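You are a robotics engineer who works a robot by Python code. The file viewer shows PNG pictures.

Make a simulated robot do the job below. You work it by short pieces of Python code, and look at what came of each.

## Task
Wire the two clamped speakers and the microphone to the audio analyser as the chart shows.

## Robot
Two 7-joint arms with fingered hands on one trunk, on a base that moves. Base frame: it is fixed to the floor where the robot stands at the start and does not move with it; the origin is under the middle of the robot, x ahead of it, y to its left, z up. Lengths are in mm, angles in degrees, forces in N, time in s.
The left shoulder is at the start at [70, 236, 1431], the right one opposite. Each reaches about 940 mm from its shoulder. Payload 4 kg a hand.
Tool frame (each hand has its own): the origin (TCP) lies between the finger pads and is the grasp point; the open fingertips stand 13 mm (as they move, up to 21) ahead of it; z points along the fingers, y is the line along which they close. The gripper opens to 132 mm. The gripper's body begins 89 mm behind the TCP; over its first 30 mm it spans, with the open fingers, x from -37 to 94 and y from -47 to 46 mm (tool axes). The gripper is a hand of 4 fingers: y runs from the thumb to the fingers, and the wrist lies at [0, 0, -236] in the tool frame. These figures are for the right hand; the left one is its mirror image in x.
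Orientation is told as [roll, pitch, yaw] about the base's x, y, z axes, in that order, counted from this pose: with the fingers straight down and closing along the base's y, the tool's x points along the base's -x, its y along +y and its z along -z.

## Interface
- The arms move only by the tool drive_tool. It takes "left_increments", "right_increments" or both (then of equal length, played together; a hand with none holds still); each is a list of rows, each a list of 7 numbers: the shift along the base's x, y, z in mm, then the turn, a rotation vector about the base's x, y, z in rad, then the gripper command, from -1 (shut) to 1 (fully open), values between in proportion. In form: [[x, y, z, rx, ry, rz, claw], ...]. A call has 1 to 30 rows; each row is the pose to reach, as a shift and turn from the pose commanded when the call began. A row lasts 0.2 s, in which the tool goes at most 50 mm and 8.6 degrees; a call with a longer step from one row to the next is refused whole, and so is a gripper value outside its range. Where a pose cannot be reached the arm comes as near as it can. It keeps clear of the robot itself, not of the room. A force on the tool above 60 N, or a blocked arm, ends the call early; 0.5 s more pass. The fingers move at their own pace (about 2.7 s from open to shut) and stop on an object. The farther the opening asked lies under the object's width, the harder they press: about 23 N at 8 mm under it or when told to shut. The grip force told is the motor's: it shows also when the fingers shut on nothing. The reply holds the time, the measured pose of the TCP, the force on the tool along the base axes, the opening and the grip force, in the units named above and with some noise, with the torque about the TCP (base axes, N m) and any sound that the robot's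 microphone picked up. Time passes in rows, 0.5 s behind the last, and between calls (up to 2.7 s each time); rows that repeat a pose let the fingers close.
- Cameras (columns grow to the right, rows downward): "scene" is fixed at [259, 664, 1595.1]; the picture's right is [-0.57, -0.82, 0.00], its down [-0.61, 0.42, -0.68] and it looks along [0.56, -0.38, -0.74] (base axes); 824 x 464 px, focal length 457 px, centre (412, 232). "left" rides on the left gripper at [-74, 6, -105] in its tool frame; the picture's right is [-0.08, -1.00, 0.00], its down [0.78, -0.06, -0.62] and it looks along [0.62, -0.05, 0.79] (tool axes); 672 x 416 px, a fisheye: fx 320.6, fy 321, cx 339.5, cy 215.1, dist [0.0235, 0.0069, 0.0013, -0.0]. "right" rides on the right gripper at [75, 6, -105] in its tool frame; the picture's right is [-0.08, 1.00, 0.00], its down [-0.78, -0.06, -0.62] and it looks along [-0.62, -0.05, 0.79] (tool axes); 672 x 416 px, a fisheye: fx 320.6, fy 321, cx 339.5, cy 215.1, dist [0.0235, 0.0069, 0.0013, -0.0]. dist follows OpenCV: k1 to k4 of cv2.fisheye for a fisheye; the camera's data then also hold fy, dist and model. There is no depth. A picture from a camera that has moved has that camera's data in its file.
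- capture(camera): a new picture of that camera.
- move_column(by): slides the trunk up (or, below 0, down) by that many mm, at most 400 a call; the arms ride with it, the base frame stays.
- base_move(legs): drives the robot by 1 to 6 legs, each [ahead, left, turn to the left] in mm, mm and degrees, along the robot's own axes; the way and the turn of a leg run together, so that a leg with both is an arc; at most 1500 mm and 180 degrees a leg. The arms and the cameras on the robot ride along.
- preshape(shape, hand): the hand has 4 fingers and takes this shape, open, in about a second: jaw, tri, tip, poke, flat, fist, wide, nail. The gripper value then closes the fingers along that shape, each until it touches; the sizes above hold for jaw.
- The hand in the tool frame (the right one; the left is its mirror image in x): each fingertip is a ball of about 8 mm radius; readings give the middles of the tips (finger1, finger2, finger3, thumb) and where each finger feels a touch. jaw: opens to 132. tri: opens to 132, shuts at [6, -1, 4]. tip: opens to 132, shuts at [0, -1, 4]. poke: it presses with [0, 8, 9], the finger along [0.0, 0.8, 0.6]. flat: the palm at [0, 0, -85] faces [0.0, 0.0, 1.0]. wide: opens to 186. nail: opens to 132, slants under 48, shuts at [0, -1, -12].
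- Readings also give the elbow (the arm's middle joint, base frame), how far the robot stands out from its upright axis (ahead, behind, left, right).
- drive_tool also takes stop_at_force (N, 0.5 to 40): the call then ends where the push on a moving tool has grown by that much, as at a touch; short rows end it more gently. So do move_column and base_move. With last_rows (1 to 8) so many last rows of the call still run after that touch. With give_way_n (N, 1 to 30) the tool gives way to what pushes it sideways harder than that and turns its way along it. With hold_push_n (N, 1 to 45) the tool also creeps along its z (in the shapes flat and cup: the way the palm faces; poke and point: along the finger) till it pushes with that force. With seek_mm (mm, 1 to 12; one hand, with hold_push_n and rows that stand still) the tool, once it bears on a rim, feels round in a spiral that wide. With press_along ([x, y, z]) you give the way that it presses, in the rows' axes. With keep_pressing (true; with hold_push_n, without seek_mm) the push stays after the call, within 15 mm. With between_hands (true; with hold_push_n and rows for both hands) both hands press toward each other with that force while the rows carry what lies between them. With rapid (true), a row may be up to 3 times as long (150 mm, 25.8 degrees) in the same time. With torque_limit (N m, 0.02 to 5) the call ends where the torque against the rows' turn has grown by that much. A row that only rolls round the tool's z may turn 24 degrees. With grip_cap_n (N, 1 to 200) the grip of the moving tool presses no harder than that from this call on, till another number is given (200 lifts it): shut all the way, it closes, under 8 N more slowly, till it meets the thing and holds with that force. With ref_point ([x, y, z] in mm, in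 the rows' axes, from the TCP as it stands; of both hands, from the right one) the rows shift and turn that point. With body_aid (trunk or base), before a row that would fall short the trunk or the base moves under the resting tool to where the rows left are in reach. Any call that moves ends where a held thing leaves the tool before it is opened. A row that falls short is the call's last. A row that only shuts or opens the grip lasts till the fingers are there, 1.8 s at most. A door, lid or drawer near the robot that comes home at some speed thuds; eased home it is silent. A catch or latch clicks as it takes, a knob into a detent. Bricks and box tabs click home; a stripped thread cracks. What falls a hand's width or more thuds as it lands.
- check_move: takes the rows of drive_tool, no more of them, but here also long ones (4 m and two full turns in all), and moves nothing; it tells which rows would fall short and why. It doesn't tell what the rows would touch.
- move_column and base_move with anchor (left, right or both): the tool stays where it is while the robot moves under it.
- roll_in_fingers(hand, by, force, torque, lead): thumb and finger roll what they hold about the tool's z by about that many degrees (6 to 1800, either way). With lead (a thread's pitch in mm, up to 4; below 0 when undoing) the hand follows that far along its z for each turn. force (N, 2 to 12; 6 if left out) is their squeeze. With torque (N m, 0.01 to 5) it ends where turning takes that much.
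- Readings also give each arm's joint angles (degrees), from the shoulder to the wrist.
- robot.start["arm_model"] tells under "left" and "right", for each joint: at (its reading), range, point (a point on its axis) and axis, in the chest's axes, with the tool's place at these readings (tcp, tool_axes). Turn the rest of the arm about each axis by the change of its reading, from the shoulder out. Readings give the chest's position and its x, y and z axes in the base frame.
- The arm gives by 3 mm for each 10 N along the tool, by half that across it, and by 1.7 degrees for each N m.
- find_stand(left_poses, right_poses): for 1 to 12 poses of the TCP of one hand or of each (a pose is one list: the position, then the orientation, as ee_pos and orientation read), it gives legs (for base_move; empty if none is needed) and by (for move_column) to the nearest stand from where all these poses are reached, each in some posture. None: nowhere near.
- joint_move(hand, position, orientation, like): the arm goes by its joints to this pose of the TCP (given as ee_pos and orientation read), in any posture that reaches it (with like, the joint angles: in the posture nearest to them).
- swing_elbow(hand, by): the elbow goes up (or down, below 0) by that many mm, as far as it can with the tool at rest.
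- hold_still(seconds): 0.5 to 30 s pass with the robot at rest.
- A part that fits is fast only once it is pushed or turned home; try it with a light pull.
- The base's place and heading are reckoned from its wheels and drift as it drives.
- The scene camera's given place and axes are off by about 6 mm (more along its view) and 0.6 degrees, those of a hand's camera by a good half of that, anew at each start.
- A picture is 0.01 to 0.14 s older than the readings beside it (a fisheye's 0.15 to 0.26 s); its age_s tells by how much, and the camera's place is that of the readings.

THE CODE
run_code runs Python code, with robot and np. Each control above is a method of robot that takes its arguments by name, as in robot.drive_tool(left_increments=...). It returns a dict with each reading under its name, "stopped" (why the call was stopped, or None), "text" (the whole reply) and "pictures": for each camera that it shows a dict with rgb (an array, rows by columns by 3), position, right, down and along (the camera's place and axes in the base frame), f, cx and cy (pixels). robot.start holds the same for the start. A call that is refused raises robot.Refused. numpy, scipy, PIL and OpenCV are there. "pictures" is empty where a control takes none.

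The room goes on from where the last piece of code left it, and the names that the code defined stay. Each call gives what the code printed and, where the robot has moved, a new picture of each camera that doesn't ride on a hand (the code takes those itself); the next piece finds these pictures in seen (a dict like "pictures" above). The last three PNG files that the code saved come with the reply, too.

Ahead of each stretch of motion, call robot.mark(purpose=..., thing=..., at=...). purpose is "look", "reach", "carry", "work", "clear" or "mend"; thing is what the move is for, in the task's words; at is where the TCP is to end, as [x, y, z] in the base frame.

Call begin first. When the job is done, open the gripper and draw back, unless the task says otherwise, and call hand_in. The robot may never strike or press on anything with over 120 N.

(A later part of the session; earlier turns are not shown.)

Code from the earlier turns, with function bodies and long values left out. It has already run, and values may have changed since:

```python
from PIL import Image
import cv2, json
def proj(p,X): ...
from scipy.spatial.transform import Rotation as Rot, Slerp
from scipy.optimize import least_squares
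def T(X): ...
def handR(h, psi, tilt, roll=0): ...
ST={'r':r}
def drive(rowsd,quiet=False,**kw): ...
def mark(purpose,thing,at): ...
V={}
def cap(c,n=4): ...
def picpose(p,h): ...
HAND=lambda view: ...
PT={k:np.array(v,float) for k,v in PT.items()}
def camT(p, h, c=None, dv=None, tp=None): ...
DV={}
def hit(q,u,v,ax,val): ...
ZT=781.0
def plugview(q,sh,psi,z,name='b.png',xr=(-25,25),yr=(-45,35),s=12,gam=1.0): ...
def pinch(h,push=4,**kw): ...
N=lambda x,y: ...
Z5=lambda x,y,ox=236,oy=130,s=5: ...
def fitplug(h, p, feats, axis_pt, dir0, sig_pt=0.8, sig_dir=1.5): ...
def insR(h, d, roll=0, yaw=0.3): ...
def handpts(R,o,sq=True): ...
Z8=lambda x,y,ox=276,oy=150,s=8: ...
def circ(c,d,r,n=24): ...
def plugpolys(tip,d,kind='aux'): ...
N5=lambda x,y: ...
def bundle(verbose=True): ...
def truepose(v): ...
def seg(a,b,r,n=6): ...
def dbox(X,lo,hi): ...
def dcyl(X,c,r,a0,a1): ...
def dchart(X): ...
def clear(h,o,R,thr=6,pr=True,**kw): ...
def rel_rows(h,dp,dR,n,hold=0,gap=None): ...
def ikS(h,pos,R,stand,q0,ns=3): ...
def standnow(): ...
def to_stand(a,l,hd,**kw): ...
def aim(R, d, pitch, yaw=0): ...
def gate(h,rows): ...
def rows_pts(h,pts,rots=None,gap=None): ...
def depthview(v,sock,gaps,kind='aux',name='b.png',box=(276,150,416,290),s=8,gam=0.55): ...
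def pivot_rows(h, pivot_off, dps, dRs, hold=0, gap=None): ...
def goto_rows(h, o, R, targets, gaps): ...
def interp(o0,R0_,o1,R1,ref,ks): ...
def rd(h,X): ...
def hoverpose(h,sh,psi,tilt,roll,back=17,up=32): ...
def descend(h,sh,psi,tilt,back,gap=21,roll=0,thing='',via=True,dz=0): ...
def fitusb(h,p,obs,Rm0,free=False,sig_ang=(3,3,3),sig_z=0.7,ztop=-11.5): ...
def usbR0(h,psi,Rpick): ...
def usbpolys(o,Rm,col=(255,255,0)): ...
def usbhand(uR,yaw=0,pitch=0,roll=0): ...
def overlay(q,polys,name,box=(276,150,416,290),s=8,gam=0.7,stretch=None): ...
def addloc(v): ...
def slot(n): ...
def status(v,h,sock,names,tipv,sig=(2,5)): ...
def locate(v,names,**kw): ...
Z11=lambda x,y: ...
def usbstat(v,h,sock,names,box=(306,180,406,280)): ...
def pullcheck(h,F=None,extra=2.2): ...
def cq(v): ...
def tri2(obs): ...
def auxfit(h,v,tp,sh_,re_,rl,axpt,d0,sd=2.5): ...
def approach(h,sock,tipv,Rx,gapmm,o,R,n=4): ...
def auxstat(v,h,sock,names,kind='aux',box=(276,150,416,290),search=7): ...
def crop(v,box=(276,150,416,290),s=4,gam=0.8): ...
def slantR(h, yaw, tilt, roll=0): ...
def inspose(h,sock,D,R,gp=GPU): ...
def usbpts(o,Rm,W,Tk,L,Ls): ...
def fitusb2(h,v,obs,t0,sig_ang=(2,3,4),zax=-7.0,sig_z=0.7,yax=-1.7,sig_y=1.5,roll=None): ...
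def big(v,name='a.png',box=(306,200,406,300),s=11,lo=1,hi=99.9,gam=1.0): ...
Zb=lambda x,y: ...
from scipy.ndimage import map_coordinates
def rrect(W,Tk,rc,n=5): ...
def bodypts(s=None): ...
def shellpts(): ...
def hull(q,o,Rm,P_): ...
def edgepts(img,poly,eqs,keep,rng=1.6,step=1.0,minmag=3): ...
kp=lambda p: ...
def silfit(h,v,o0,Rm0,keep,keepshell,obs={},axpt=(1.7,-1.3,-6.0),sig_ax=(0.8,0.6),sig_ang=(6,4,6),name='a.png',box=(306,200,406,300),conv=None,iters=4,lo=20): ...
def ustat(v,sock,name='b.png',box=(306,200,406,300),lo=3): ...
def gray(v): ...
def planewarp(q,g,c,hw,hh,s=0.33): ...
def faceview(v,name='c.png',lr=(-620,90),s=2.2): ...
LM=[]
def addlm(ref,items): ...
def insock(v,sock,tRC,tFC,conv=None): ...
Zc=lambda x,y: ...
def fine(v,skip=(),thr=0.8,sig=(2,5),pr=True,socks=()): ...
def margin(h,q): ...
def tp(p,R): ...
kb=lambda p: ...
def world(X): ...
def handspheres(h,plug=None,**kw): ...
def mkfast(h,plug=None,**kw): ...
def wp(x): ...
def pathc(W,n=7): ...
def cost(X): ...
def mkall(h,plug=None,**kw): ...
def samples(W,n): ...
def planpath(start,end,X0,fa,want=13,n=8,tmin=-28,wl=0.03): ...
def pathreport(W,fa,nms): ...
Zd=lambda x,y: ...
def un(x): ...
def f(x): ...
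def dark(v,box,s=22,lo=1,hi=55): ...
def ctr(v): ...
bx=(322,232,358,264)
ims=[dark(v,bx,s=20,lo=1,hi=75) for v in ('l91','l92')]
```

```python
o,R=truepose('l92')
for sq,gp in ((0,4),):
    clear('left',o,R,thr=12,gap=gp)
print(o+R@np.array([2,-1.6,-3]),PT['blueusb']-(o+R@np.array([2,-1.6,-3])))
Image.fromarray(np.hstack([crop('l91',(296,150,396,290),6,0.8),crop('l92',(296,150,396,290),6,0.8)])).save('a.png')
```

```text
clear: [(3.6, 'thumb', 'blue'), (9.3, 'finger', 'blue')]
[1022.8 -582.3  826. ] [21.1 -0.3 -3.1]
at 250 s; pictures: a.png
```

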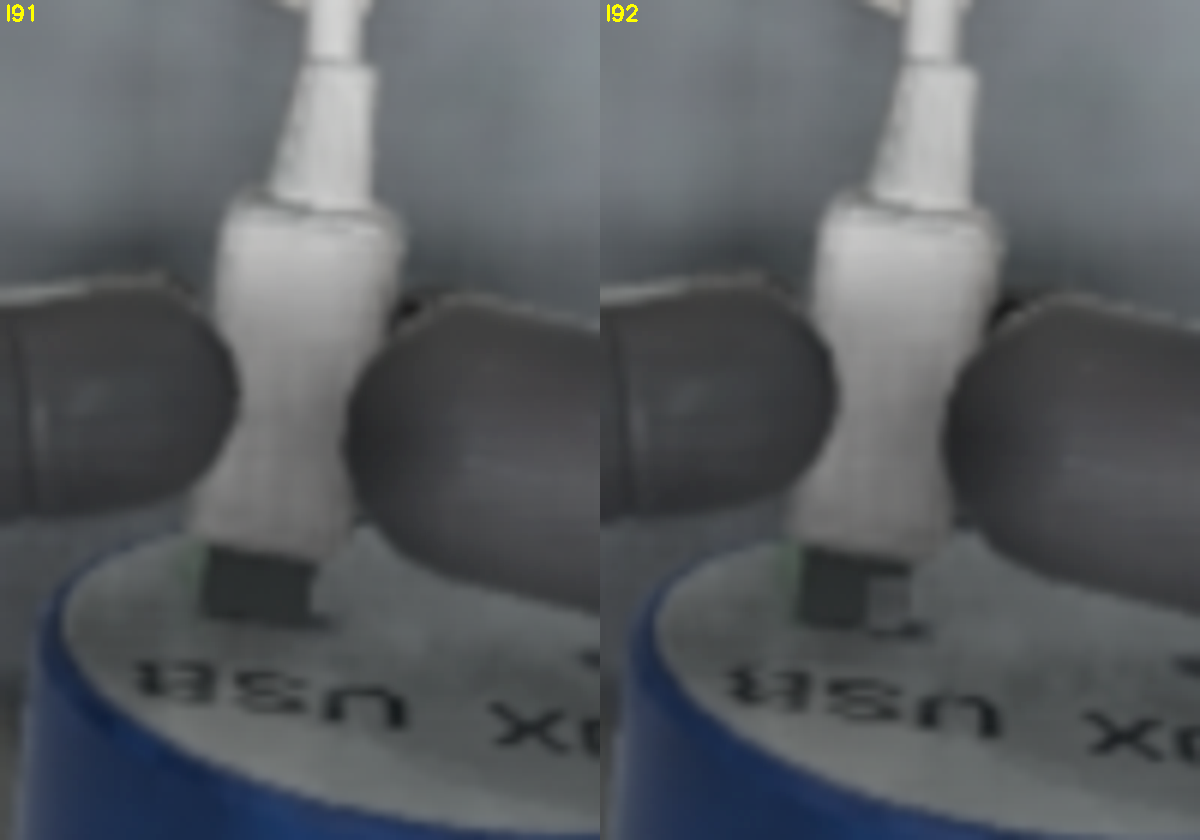

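```python
h='left'
mark('work','white USB plug into BLUE USB',(1026,-580.2,825))
r=drive({h:rows_pts(h,[(0.6*k,0,0) for k in range(1,8)]+[(4.2,0,0)]*2,gap=0)},stop_at_force=4.5)
print(r['left_touch'],T(r['left_force']))
V['l93']=cap(h,16);DV['l93']=DV['l92'].copy();o,R=fine('l93',thr=0.7);print(o)
Image.fromarray(np.hstack([crop('l92',(296,150,396,290),6,0.8),crop('l93',(296,150,396,290),6,0.8)])).save('a.png')
Image.fromarray(np.hstack([dark(v,bx,s=20,lo=1,hi=75) for v in ('l92','l93')])).save('b.png')
```

```text
STOPPED stopped in row 7 (left hand): the force on the tool changed by as much as was asked; the commanded pose now lies on the row's line, as far along as the tool got
left t 251.8 pos [1024.5 -580.9  825.3] F [-0.3 -3.5  0.1] M [ 2. -4. -7.] gap 2.1 grip 23.3 q [  77.   24. -111.   52.  -64.   30.   74.] elb [ 982. -342. 1249.]
  | left_touch: [-, [3.6, 5.0, -3.3], -, [2.6, -7.3, -1.2]]
  | left joints allow a turn about the tool's z of: [270.0, -110.0]
  | stopped in row 7 (left hand): the force on the tool changed by as much as was asked; the commanded pose now lies on the row's line, as far along as the tool got
[None, [3.6, 5.0, -3.3], None, [2.6, -7.3, -1.2]] [-0.3 -3.5  0.1]
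l93 dv [-1.  -3.7 -0.4  5.3 -1.4 -7.4] {'UT': 0.3, 'btxtA': 0.1, 'btxtU': 0.1, 'o3n': 0.1, 'o3s': 0.4, 'disp': 0.2}
[1021.2 -584.4  824. ]
at 252 s; pictures: scene, a.png, b.png
```

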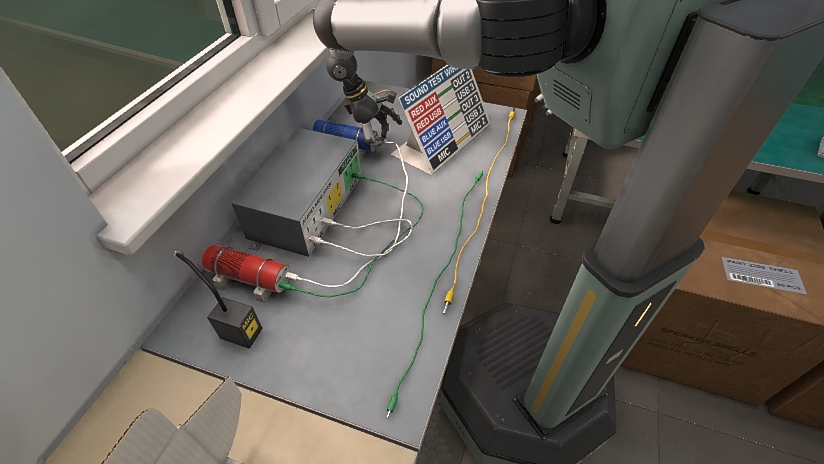

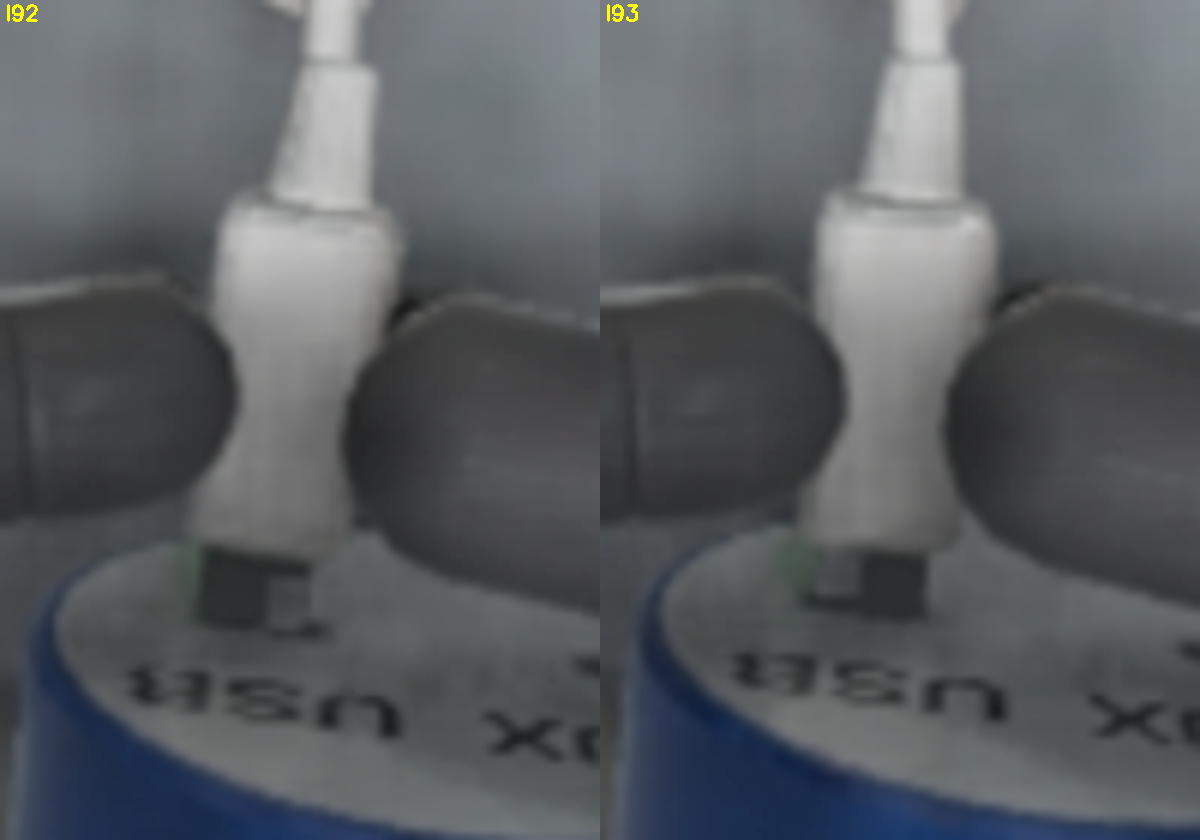

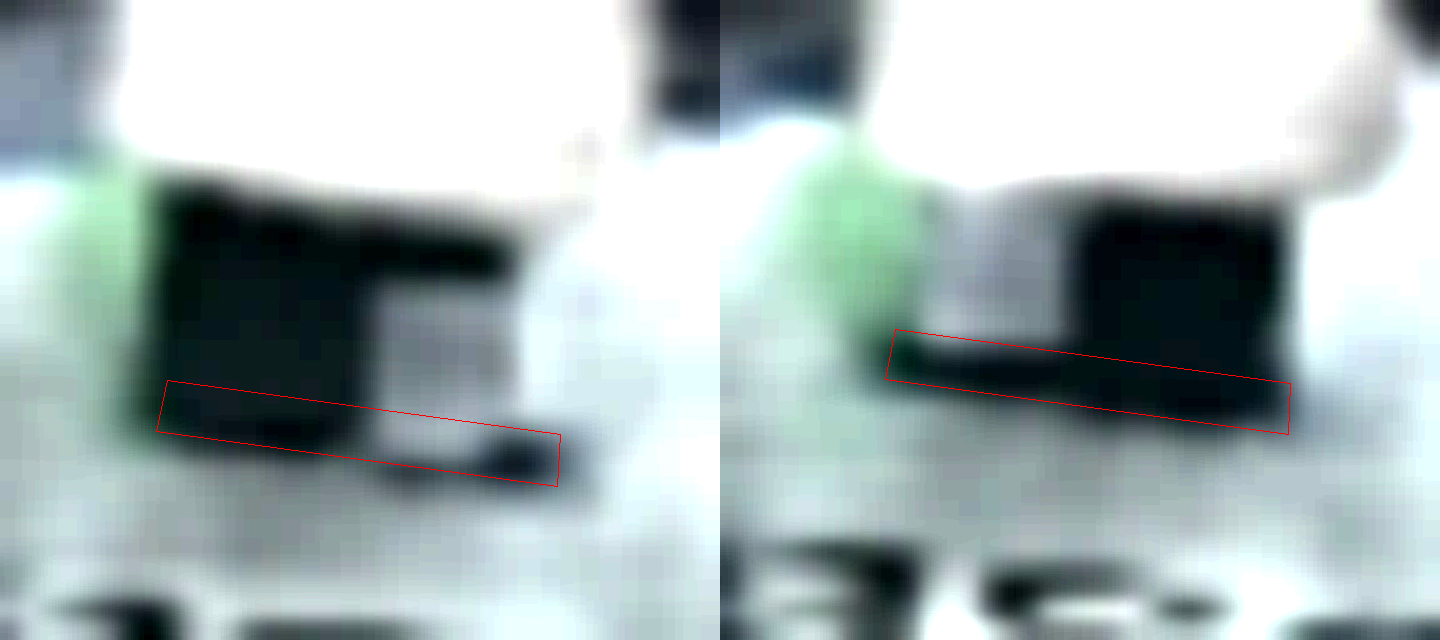

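```python
def usbmodel(sock,out,pitch=0,yaw=0,roll=0):
    Rm=Rot.from_euler('xyz',[roll,-pitch,yaw],degrees=True).as_matrix();o=PT[sock]-out*Rm[:,0];return o,Rm
def usbdraw(v,sock,cands,name='a.png',box=(296,165,396,275),s=10,gam=0.8):
    q=camT(V[v],HAND(v),dv=DV[v]);im=Image.fromarray(q['rgb']).crop(box);im=np.array(im.resize((im.width*s,im.height*s),Image.BICUBIC));im=np.ascontiguousarray((255*(im/255.)**gam).astype(np.uint8))
    for c,col in zip(cands,[(255,255,0),(255,0,255),(0,255,255)]):
        o,Rm=usbmodel(sock,*c);p,_=hull(q,o,Rm,bodypts());cv2.polylines(im,[np.round((p-box[:2]+0.5)*s-0.5).astype(np.int32)],True,col,1,cv2.LINE_AA)
    Image.fromarray(im).save(name)
usbdraw('l93','blueusb',[(4.5,0,0,0)])
print(ST['r']['left_fingertips'])
```

```text
[[-22.5, 78.1, 4.2], [0.2, 10.8, -9.3], [23.1, 77.8, 3.1], [-0.5, -13.5, -10.4]]
at 252 s; pictures: a.png
```

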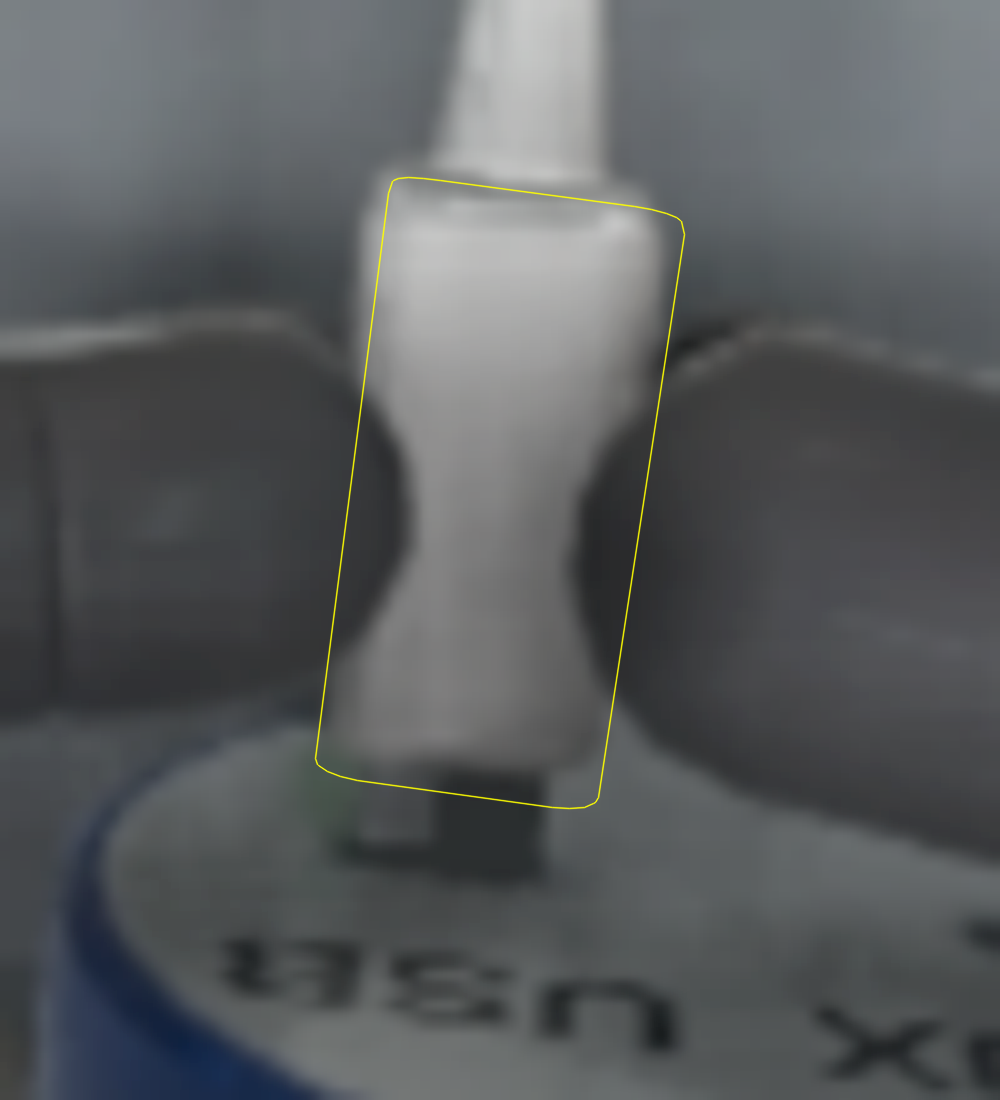

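```python
r=robot.capture(camera='left');print([k for k in r.keys()]);print(r['text'][:600])
```

```text
['stopped', 'text', 'taken', 'pictures']
taken
at 252 s; pictures: none, as the robot has not moved
```

```python
h='left'
r=drive({h:rows_pts(h,[(0.4,-0.6,-0.3),(1.1,-0.9,-0.6),(1.9,-0.9,-0.7),(2.7,-0.9,-0.7)]+[(3.4,-0.9,-0.7)]*4,gap=0)})
print(r['left_touch'],T(r['left_mean force']),r['left_fingertips'])
V['l94']=cap(h,16);DV['l94']=DV['l92'].copy();o,R=fine('l94',thr=0.7,skip=('UT',));print(o)
Image.fromarray(np.hstack([crop('l93',(296,150,396,290),6,0.8),crop('l94',(296,150,396,290),6,0.8)])).save('a.png')
Image.fromarray(np.hstack([dark(v,bx,s=20,lo=1,hi=75) for v in ('l93','l94')])).save('b.png')
```

```text
left t 253.4 pos [1025.5 -580.7  824.5] F [-6.6  0.4  1.7] M [ 2. -2.  2.] gap 1.8 grip 23.4 q [  77.   23. -112.   50.  -64.   31.   73.] elb [ 984. -343. 1251.]
  | left_touch: [-, [4.5, 3.6, -3.5], -, [3.8, -8.6, -1.7]]
  | left joints allow a turn about the tool's z of: [270.0, -120.0]
[None, [4.5, 3.6, -3.5], None, [3.8, -8.6, -1.7]] [-6.7  0.3  1.2] [[-22.5, 78.1, 4.2], [0.0, 8.1, -9.9], [23.1, 77.8, 3.1], [-0.5, -13.5, -10.4]]
l94 dv [ -2.6  -4.3   0.8  -1.4  -3.4 -10.7] {'btxtA': 0.0, 'o3n': 0.3, 'o3s': 0.1, 'o1s': 0.1, 'disp': 0.1}
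[1021.4 -585.1  824.4]
at 253 s; pictures: scene, a.png, b.png
```

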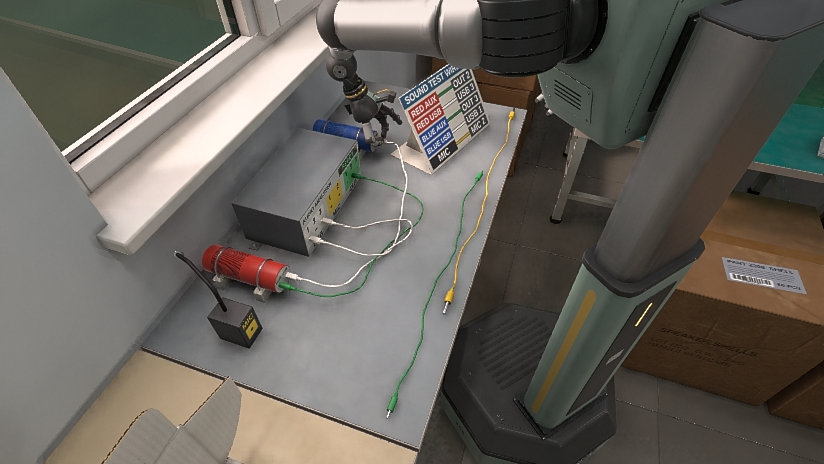

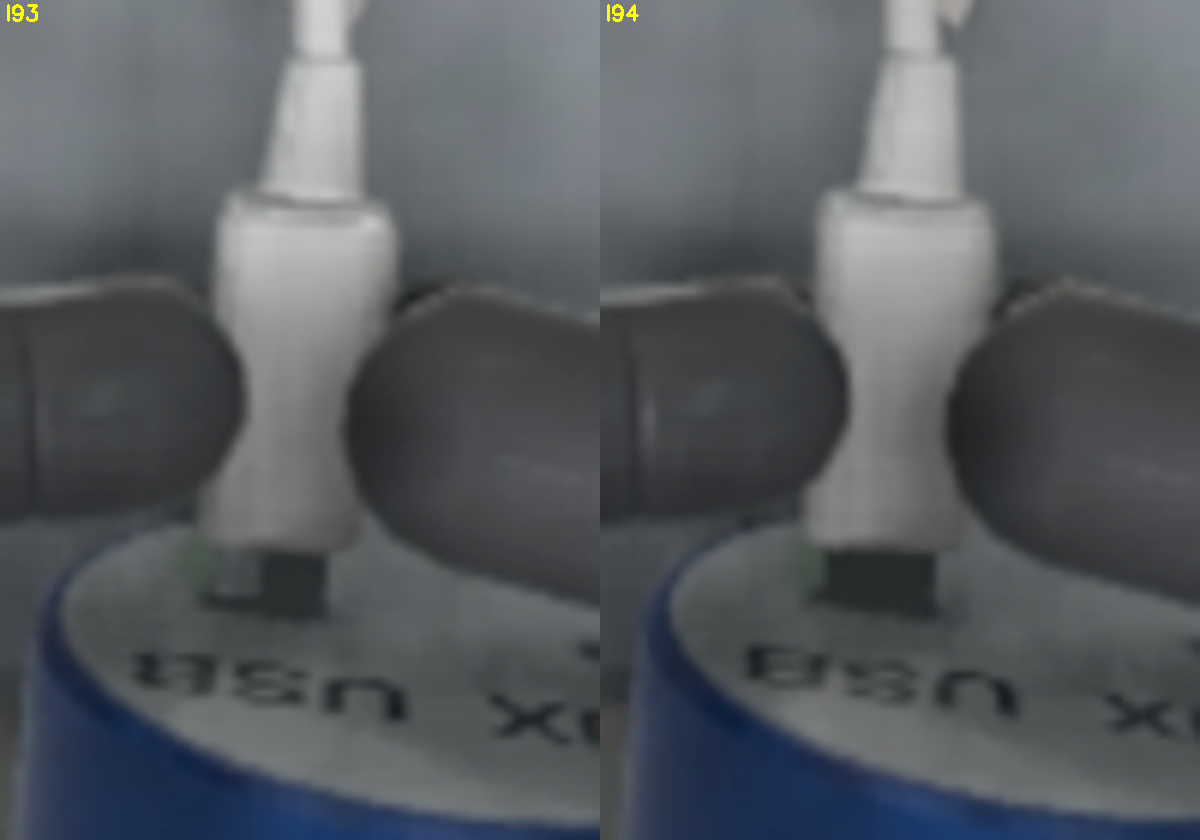

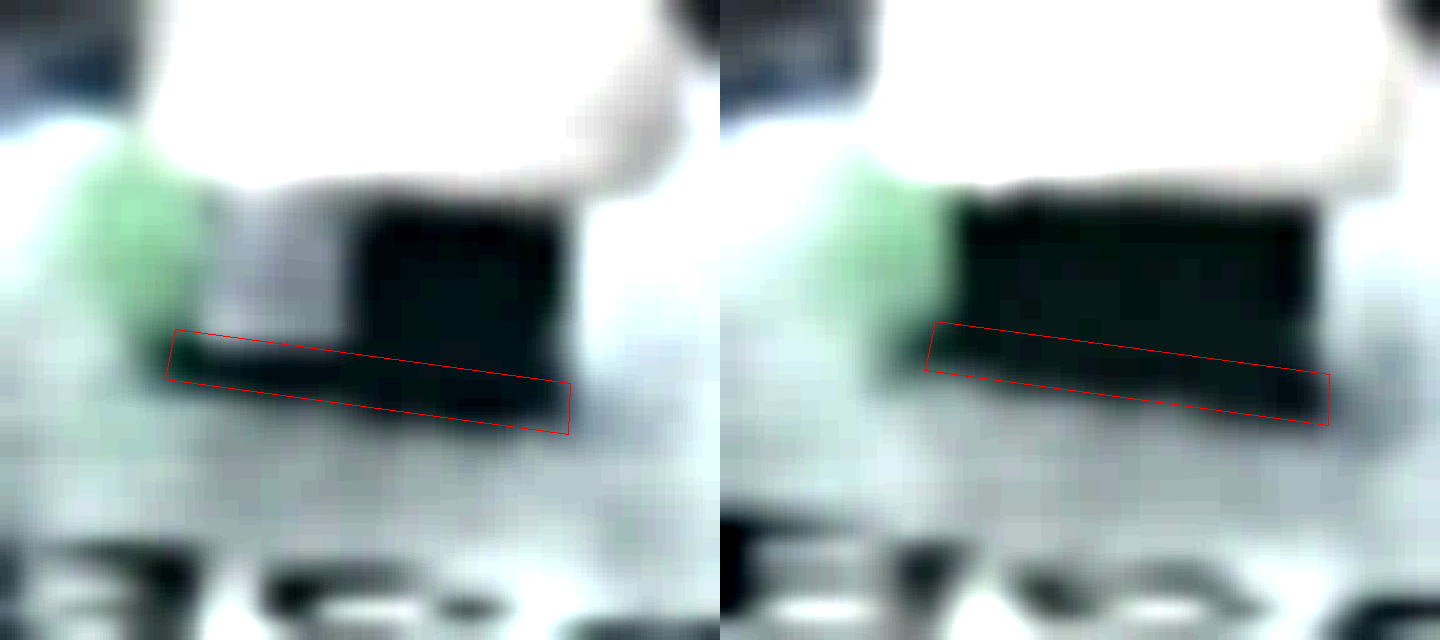

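```python
def usbfit(v,sock,x0,keep,pr=True,name='a.png',box=(296,165,396,275),s=10,sigp=3):
    # body silhouette fit with the shell's tip in the slot: x = out, pitch, yaw, roll, dl, bias
    q=camT(V[v],HAND(v),dv=DV[v]);img=V[v]['rgb'].astype(float);BP_=bodypts();x=np.r_[x0,0,0].astype(float)
    def un(x):
        o,Rm=usbmodel(sock,*x[:4]);return o+[0,x[4],0],Rm
    for it in range(4):
        o,Rm=un(x);pb,eb=hull(q,o,Rm,BP_);E=edgepts(img,pb,eb,keep,rng=2.5 if it==0 else 1.4)
        def f(x):
            o,Rm=un(x);_,eb=hull(q,o,Rm,BP_)
            return np.r_[np.tanh(((E@eb[:,:2].T+eb[:,2]).max(1)-x[5]))*1.3,(x[1]-x0[1])/sigp,x[4]/0.4,x[5]/0.5]
        x=least_squares(f,x).x
    if pr: print(v,'out %.1f pitch %.1f yaw %.1f roll %.1f dl %.1f bias %.1f'%tuple(x),len(E))
    o,Rm=un(x);im=Image.fromarray(q['rgb']).crop(box);im=np.array(im.resize((im.width*s,im.height*s),Image.BICUBIC));im=np.ascontiguousarray((255*(im/255.)**0.8).astype(np.uint8))
    p,_=hull(q,o,Rm,BP_);cv2.polylines(im,[np.round((p-box[:2]+0.5)*s-0.5).astype(np.int32)],True,(255,255,0),1,cv2.LINE_AA)
    for p in E: cv2.circle(im,tuple(int(k) for k in np.round((p-box[:2]+0.5)*s-0.5)),2,(255,0,0),-1)
    Image.fromarray(im).save(name);return x,o,Rm
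keepA=lambda p:(p[1]<202 and not (339<p[0]<358 and p[1]<190)) or p[1]>235
for v in ('l92','l93','l94'): x_,o_,Rm_=usbfit(v,'blueusb',(5.6,-4,4,-8) if v!='l92' else (6.6,-4,2,-1),keepA)
o,R=truepose('l94');print('pinch in plug frame',Rm_.T@(o+R@np.array([3,-2,-2.5])-o_))
fc=mkfast('left',gap=3)
piv=PT['blueusb']+[1,0,0]
for (dr,dp,dy) in [(0,0,0),(9,0,0),(9,0,-4),(9,5,-4),(9,5,0),(9,7,-4)]:
    dR=Rot.from_euler('xyz',[dr,-dp,dy],degrees=True).as_matrix();o2=piv+dR@(o-piv);print((dr,dp,dy),o2);clear('left',o2,dR@R,thr=16,gap=3)
```

```text
l92 out 6.9 pitch -4.2 yaw 0.3 roll 10.5 dl -0.1 bias -0.5 67
l93 out 6.2 pitch -4.3 yaw 1.6 roll -5.0 dl 0.1 bias -0.5 70
l94 out 5.9 pitch -3.3 yaw 4.2 roll -0.2 dl 0.5 bias -0.3 70
pinch in plug frame [-13.1   0.6   1.3]
(0, 0, 0) [1021.4 -585.1  824.4]
   clear: [(1.7, 'thumb', 'blue'), (7.9, 'finger', 'blue'), (14.0, 'cam', 'chart')]
(9, 0, 0) [1021.4 -585.3  823.9]
   clear: [(2.5, 'thumb', 'blue'), (8.1, 'finger', 'blue'), (10.4, 'cam', 'gusset'), (15.7, 'spNdist', 'table')]
(9, 0, -4) [1021.3 -583.7  823.9]
   clear: [(0.7, 'thumb', 'blue'), (9.0, 'finger', 'blue'), (14.0, 'cam', 'gusset'), (15.7, 'spNdist', 'table')]
(9, 5, -4) [1021.3 -583.7  821.9]
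   clear: [(2.7, 'thumb', 'blue'), (9.9, 'finger', 'blue'), (10.4, 'cam', 'chart'), (11.3, 'cam', 'gusset'), (15.9, 'spNdist', 'table')]
(9, 5, 0) [1021.4 -585.3  821.9]
   clear: [(4.5, 'thumb', 'blue'), (7.0, 'cam', 'gusset'), (9.0, 'finger', 'blue'), (12.3, 'cam', 'chart'), (15.9, 'spNdist', 'table')]
(9, 7, -4) [1021.3 -583.7  821.1]
   clear: [(3.4, 'thumb', 'blue'), (7.6, 'cam', 'chart'), (10.3, 'cam', 'gusset'), (10.3, 'finger', 'blue'), (15.9, 'spNdist', 'table')]
at 253 s; pictures: a.png
```

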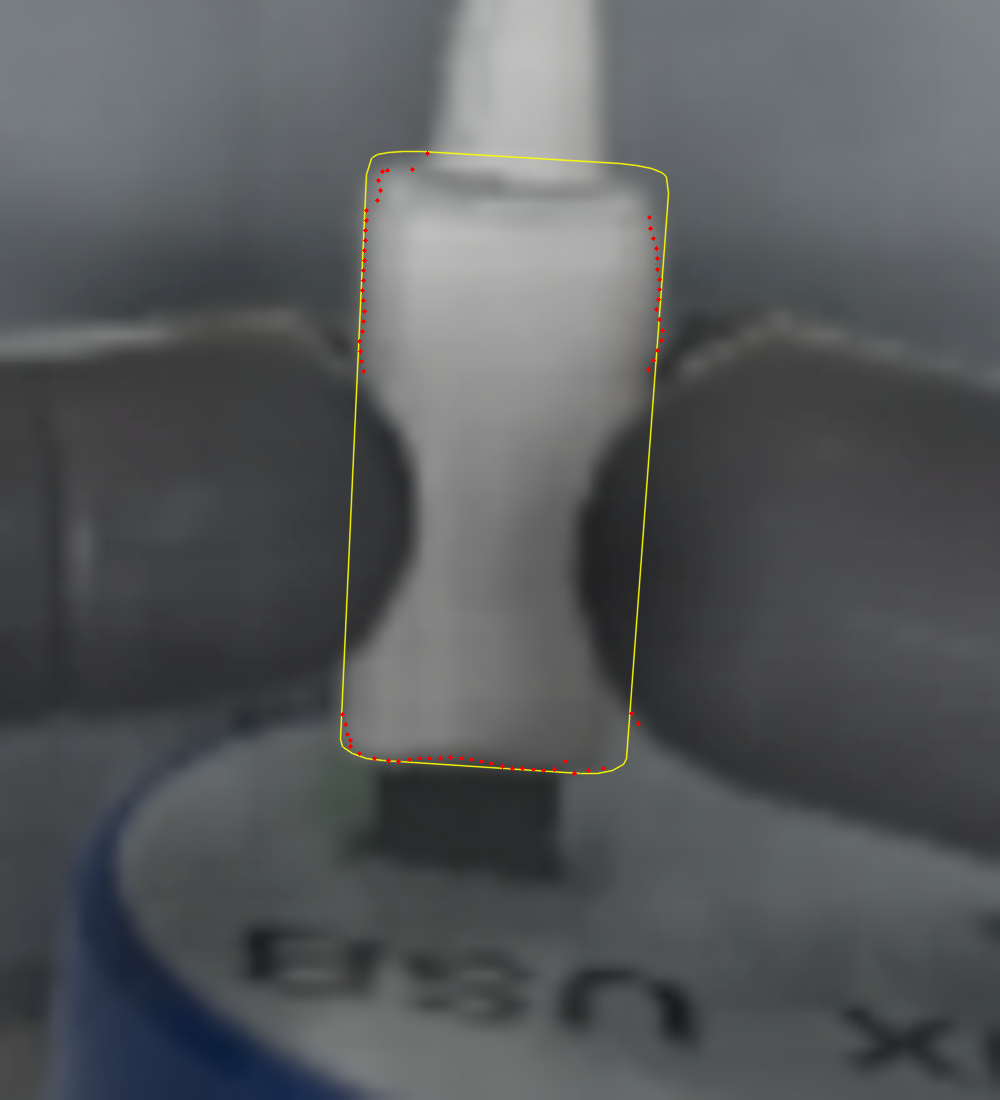

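```python
for v in V:
    if v.startswith('l') and v[1:].isdigit() and int(v[1:])>=45:
        try:
            o,R=picpose(V[v],'left')
            e=Rot.from_matrix(R@handR('left',0,0,0).T).as_euler('xyz',degrees=True)
            print(v,np.round(o),np.round(e),v in DV)
        except Exception as ex: print(v,ex)
```

```text
l45 [793.  95. 777.] [-2. -8. 70.] False
l46 [798.  92. 777.] [-3. -8. 70.] False
l47 [997. -59. 815.] [-29.  -8.   2.] True
l48 [1011.  -59.  817.] [-29.  -7.   2.] True
l49 [1021.  -60.  818.] [-29.  -7.   2.] True
l50 [1030.  -59.  816.] [-29.  -7.   2.] True
l51 [1029.  -58.  817.] [-29.  -7.   2.] True
l52 [852.  91. 810.] [-2. -8. 76.] False
l53 [852.  94. 778.] [-3. -8. 76.] False
l54 [851.  96. 778.] [-4. -8. 76.] False
l55 [847.  83. 777.] [-3. -8. 76.] False
l56 [849.  80. 777.] [-3. -8. 76.] False
l57 [848.  71. 818.] [-3. -8. 76.] False
l58 [ 990. -187.  816.] [-4. -6.  0.] True
l59 [1000. -189.  821.] [-7. -5.  2.] True
l60 [1006. -189.  819.] [-7. -5.  2.] True
l61 [1005. -191.  817.] [-7. -5.  2.] True
l62 [1000. -188.  818.] [-7.  3.  0.] True
l63 [1003. -189.  816.] [-8.  2.  0.] True
l64 [1002. -189.  817.] [-7.  3.  0.] True
l65 [1004. -189.  818.] [-7.  2.  0.] True
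l66 [1006. -189.  818.] [-8. -3. -0.] True
l67 [1013. -190.  820.] [-8. -6. -2.] True
l68 [1010. -191.  821.] [-8. -6. -2.] True
l69 [ 920. -475.  808.] [ -2.  -8. -90.] True
l70 [ 917. -481.  779.] [ -2.  -8. -91.] False
l71 [ 917. -481.  777.] [ -3.  -8. -91.] False
l72 [ 918. -471.  822.] [ -2.  -8. -91.] True
l73 [ 989. -249.  819.] [-2. -6. -0.] True
l74 [ 996. -248.  813.] [ 7.  5. -1.] True
l75 [1000. -249.  816.] [ 5.  5. -2.] True
l76 [1003. -250.  816.] [ 5.  5. -2.] True
l77 [1005. -250.  818.] [ 5. -4. -2.] True
l78 [1012. -249.  818.] [ 5. -5. -2.] True
l79 [1007. -250.  819.] [ 5. -5. -2.] True
l80 [ 849. -437.  862.] [ -3.  22. -91.] True
l81 [ 844. -469.  785.] [ -4.  22. -92.] False
l82 [ 850. -470.  779.] [ -4.  22. -92.] False
l83 [ 849. -471.  780.] [ -4.  22. -92.] False
l84 [ 860. -458.  823.] [ -3.  22. -92.] False
l85 [ 860. -458.  823.] [ -3.  22. -92.] False
l86 [1004. -518.  872.] [-6. 26. 14.] True
l87 [1010. -579.  825.] [-4. 26.  2.] True
l88 [1016. -579.  824.] [-5. 23.  2.] True
l89 [1018. -581.  823.] [-5. 23.  2.] True
l90 [1023. -581.  825.] [-5. 23.  2.] True
l91 [1023. -581.  825.] [-5. 23.  2.] True
l92 [1022. -579.  825.] [-5. 23.  2.] True
l93 [1022. -581.  824.] [-5. 23.  2.] True
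l94 [1024. -581.  824.] [-5. 23.  2.] True
at 253 s; pictures: none, as the robot has not moved
```

```python
bx2=(306,140,386,290)
Image.fromarray(np.hstack([crop(v,bx2,4,0.8) for v in ('l74','l75','l76','l77','l78','l79')])).save('a.png')
Image.fromarray(np.hstack([crop(v,bx2,4,0.8) for v in ('l83','l85','l87','l89','l92','l94')])).save('b.png')
Image.fromarray(np.hstack([crop(v,bx2,4,0.8) for v in ('l60','l61','l64','l65','l66','l68')])).save('c.png')
```

```text
at 253 s; pictures: a.png, b.png, c.png
```

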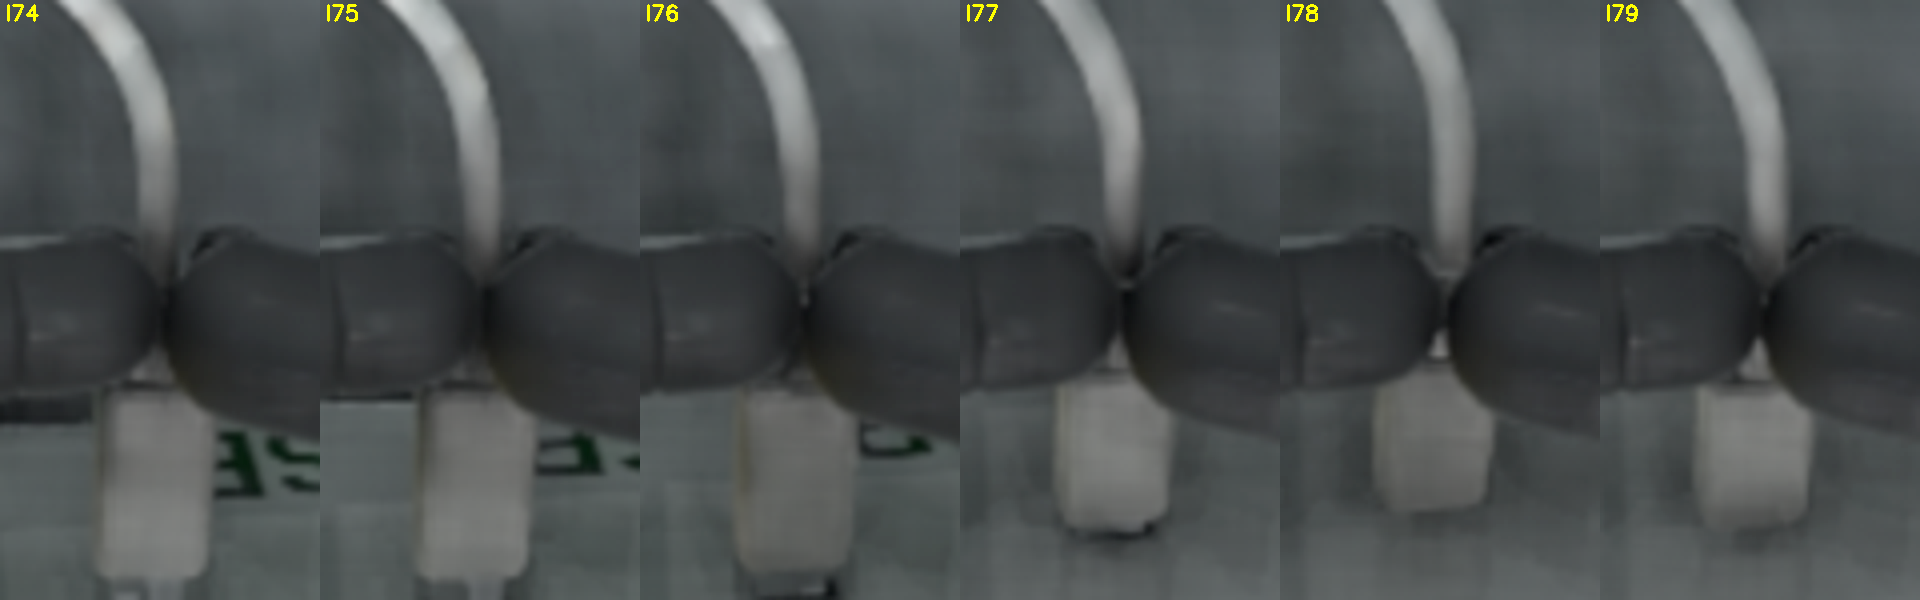

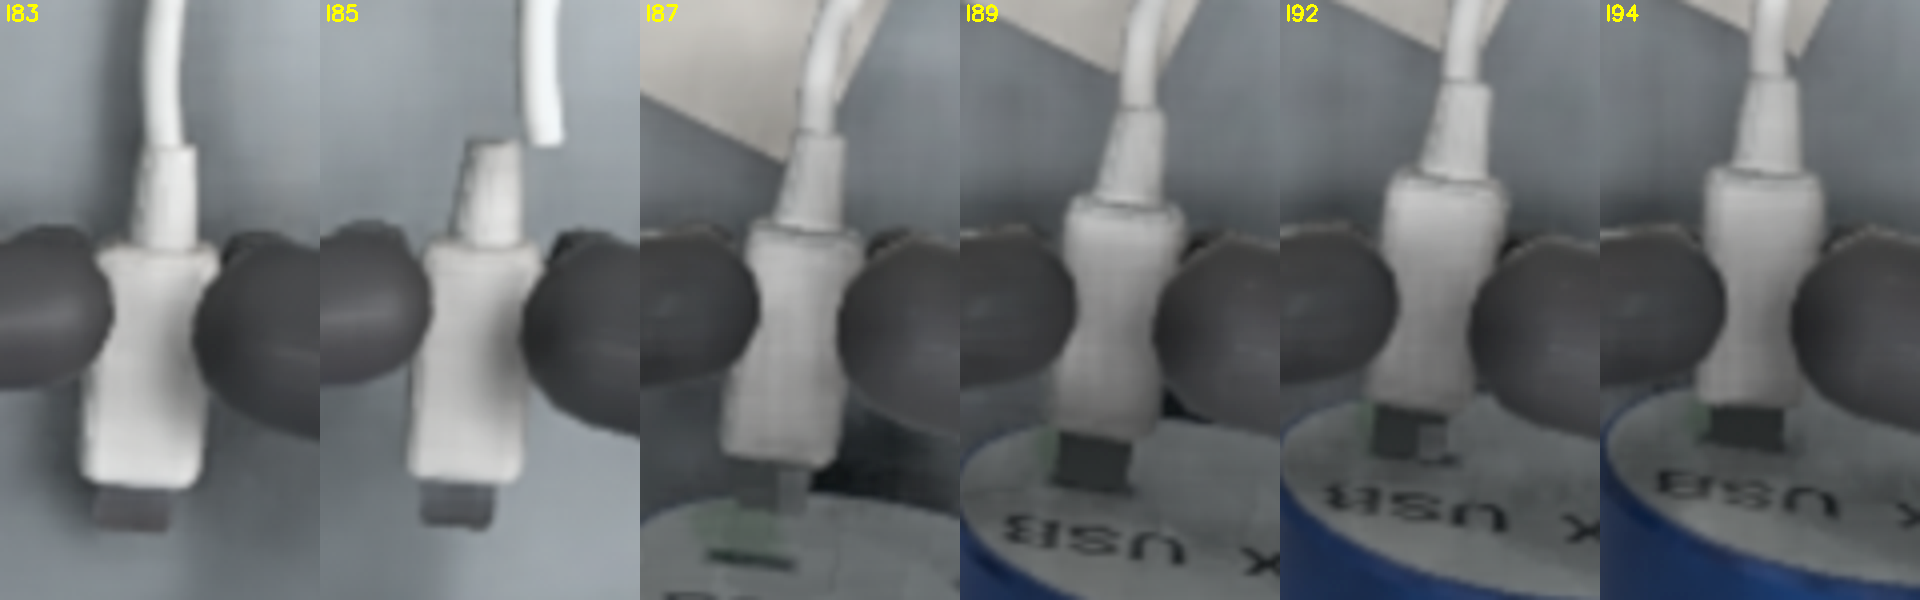

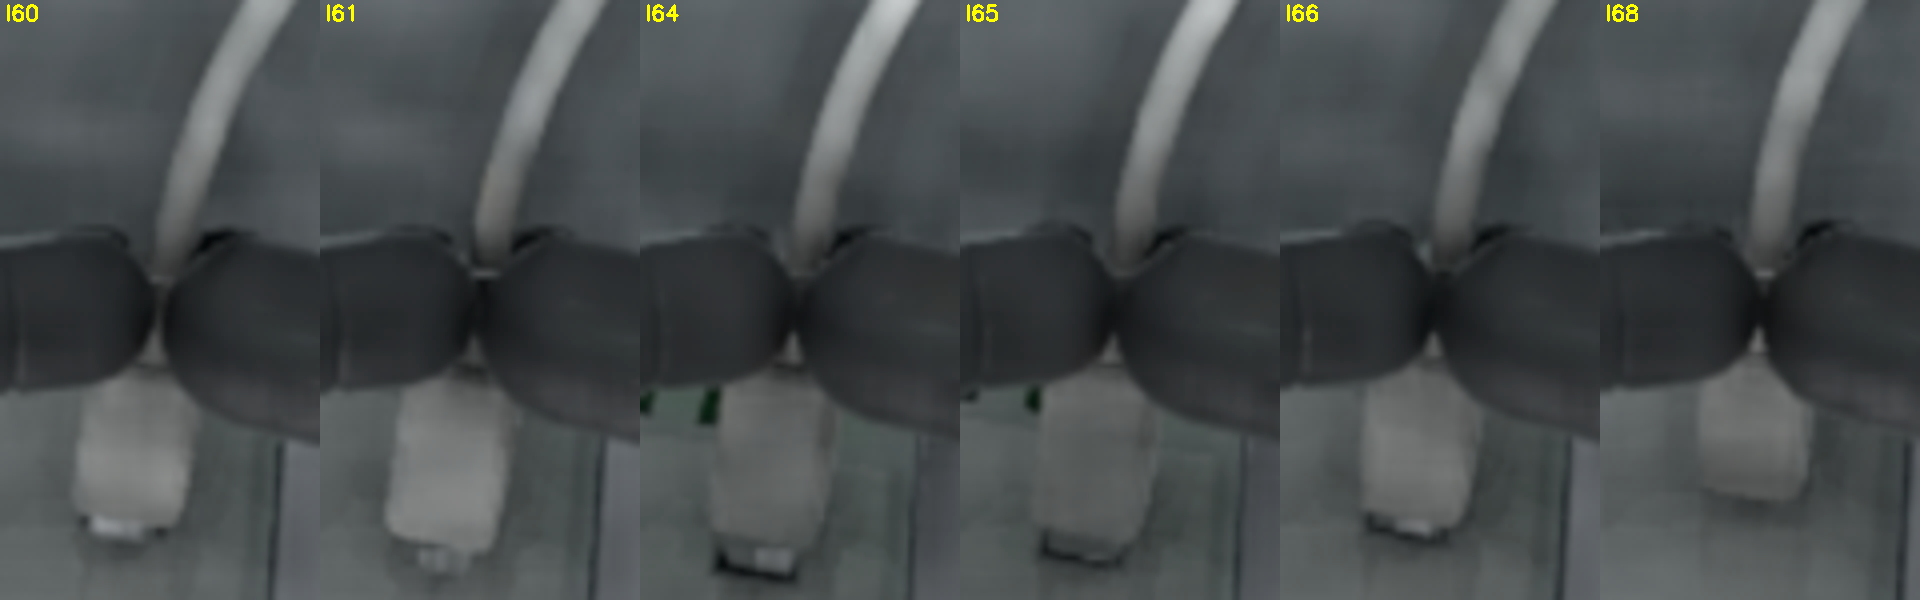

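```python
def prof(v,p0,p1,w=2.5):
    g=V[v]['rgb'].astype(float).mean(2);p0=np.array(p0,float);p1=np.array(p1,float);d=(p1-p0)/np.linalg.norm(p1-p0);n=np.array([-d[1],d[0]])
    s=np.arange(0,np.linalg.norm(p1-p0),0.1);P=p0+s[:,None]*d
    return P,np.mean([map_coordinates(g,(P+k*n)[:,::-1].T,order=3) for k in np.linspace(-w,w,7)],0)
c4=lambda x,y,i:np.array([306+(x-320*i+0.5)/4-0.5,140+(y+0.5)/4-0.5])
out={}
for v,i,(bx_,by_),(sx_,sy_) in [('l83',0,(169,145),(138,487)),('l87',2,(820,133),(777,463)),('l89',3,(1141,108),(1100,436)),('l92',4,(1465,82),(1417,410)),('l94',5,(1772,76),(1749,406))]:
    b=c4(bx_,by_,i);s_=c4(sx_,sy_,i);d=(s_-b)/np.linalg.norm(s_-b);n=np.array([-d[1],d[0]])
    P,I=prof(v,s_-3*d,s_+3*d,4);k=np.argmin(np.gradient(I));sp=P[k]
    # boot's end: from the step in width beside the cord
    ks=[]
    for sg in (-1,1):
        P,I=prof(v,b-3*d+sg*5.3*n,b+3*d+sg*5.3*n,0.6);ks.append(P[np.argmax(np.gradient(I))]-sg*5.3*n)
    bp=np.mean(ks,0);out[v]=(sp,bp);print(v,sp,ks,np.linalg.norm(sp-bp))
q=camT(V['l83'],'left',dv=np.array([0.2,-3.7,-0.7,0,0,-5]));sp,bp=out['l83']
S_=hit(q,*sp,2,ZT+7.0);B_=hit(q,*bp,2,ZT+3.65);Lb=np.linalg.norm((S_-B_)[:2]);print('shoulder-boot end',Lb,picpose(V['l83'],'left')[0])
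for v in ('l87','l89','l92','l94'):
    q=camT(V[v],'left',dv=DV[v]);sp,bp=out[v]
    for pit in (-6,0,6):
        def f(x):
            Rm=Rot.from_euler('xyz',[0,-pit,x[3]],degrees=True).as_matrix();return np.r_[proj(q,x[:3]+Rm@[0,0,3.35])-sp,proj(q,x[:3]+Rm@[-Lb,0,0])-bp]
        x=least_squares(f,[1038,-582,823,0]).x;Rm=Rot.from_euler('xyz',[0,-pit,x[3]],degrees=True).as_matrix();o,R=truepose(v)
        print(v,pit,'tip-socket',x[:3]+7.2*Rm[:,0]-PT['blueusb'],'yaw',round(x[3],1),'pinch pt in tool',R.T@(x[:3]-14*Rm[:,0]-o))
```

```text
l83 [340.1 261.3] [array([347.9, 175.4]), array([347.6, 178.8])] 84.55052416846385
l87 [340.  254.6] [array([350.6, 173.3]), array([350.5, 174.2])] 81.5474308497564
l89 [340.6 248.6] [array([350.8, 166.9]), array([350.7, 168.2])] 81.68814192006015
l92 [339.9 241.7] [array([351.9, 160.1]), array([351.7, 161.3])] 81.87339742040265
l94 [342.9 240.9] [array([348.6, 159. ]), array([348.5, 159.8])] 81.70013603374544
shoulder-boot end 35.096485123733935 [ 849.  -471.4  779.6]
l87 -6 tip-socket [-6.2  1.5 -1.8] yaw 0.0 pinch pt in tool [ 8.1 -1.2 -3.9]
l87 0 tip-socket [-5.7  1.5 -1.5] yaw -0.1 pinch pt in tool [ 9.2 -1.4 -2.4]
l87 6 tip-socket [-5.7  1.5  0.4] yaw -0.2 pinch pt in tool [ 9.4 -1.4 -2.2]
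l89 -6 tip-socket [-0.3 -0.  -1. ] yaw 0.7 pinch pt in tool [ 5.3 -1.3 -3.3]
l89 0 tip-socket [ 0.5 -0.  -1.1] yaw 0.7 pinch pt in tool [ 6.7 -1.4 -1.4]
l89 6 tip-socket [ 0.5 -0.   0.2] yaw 0.7 pinch pt in tool [ 7.3 -1.5 -0.7]
l92 -6 tip-socket [ 0.3 -0.6 -1.1] yaw -0.5 pinch pt in tool [ 3.1 -1.1 -1.3]
l92 0 tip-socket [ 0.9 -0.6 -0.9] yaw -0.6 pinch pt in tool [ 4.4 -1.2  0.4]
l92 6 tip-socket [ 0.9 -0.6  0.7] yaw -0.6 pinch pt in tool [ 4.7 -1.3  0.9]
l94 -6 tip-socket [ 1.5  0.2 -1.5] yaw 3.7 pinch pt in tool [ 3.  -1.3 -0.7]
l94 0 tip-socket [ 2.1  0.3 -1.2] yaw 3.7 pinch pt in tool [ 4.2 -1.5  1. ]
l94 6 tip-socket [2.  0.3 0.5] yaw 3.8 pinch pt in tool [ 4.5 -1.5  1.4]
at 253 s; pictures: none, as the robot has not moved
```

```python
h='left'
rv=Rot.from_euler('xyz',[7,-5,-3],degrees=True).as_rotvec()
ks=[0.15,0.4,0.7,0.9,1]
rows=pivot_rows(h,np.array([18,2.4,-1.5]),[(-1.6,0,0.1),(-2.2,0,0.2),(-2.2,0,0.3),(-2.2,0,0.3),(-2.2,0,0.3)],[rv*k for k in ks],hold=3,gap=0);gate(h,rows)
r=drive({h:rows})
print(r['left_touch'],T(r['left_mean force']),r['left_fingertips'])
V['l95']=cap(h,16);DV['l95']=DV['l92'].copy();o,R=fine('l95',thr=0.7,skip=('UT',));print(o,Rot.from_matrix(R@handR('left',0,0,0).T).as_euler('xyz',degrees=True));clear(h,o,R,thr=14,gap=3)
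Image.fromarray(np.hstack([crop('l94',(296,150,396,290),6,0.8),crop('l95',(296,150,396,290),6,0.8)])).save('a.png')
Image.fromarray(np.hstack([dark(v,bx,s=20,lo=1,hi=75) for v in ('l94','l95')])).save('b.png')
```

```text
left t 255.1 pos [1025.6 -578.3  823. ] F [-3.4 -0.5  0.8] M [ 1. -2.  6.] gap 1.7 grip 23.1 q [  79.   18. -115.   49.  -67.   26.   75.] elb [ 973. -373. 1259.]
  | left_touch: [-, [4.4, 5.4, -2.7], -, [3.4, -7.5, -1.6]]
  | left joints allow a turn about the tool's z of: [270.0, -110.0]
[None, [4.4, 5.4, -2.7], None, [3.4, -7.5, -1.6]] [-3.5 -0.   0.3] [[-22.5, 78.1, 4.2], [0.0, 8.1, -9.9], [23.1, 77.8, 3.1], [-0.5, -13.5, -10.4]]
l95 dv [-1.3 -4.1  0.9  0.3 -3.1 -9.5] {'btxtA': 0.1, 'btxtU': 0.1, 'o3n': 0.2, 'o3s': 0.2, 'o1s': 0.1, 'o2n': 0.3, 'disp': 0.1}
[1021.4 -583.7  822. ] [ 2.2 17.8  1.2]
   clear: [(2.9, 'thumb', 'blue'), (9.1, 'cam', 'chart'), (9.6, 'finger', 'blue')]
at 255 s; pictures: scene, a.png, b.png
```

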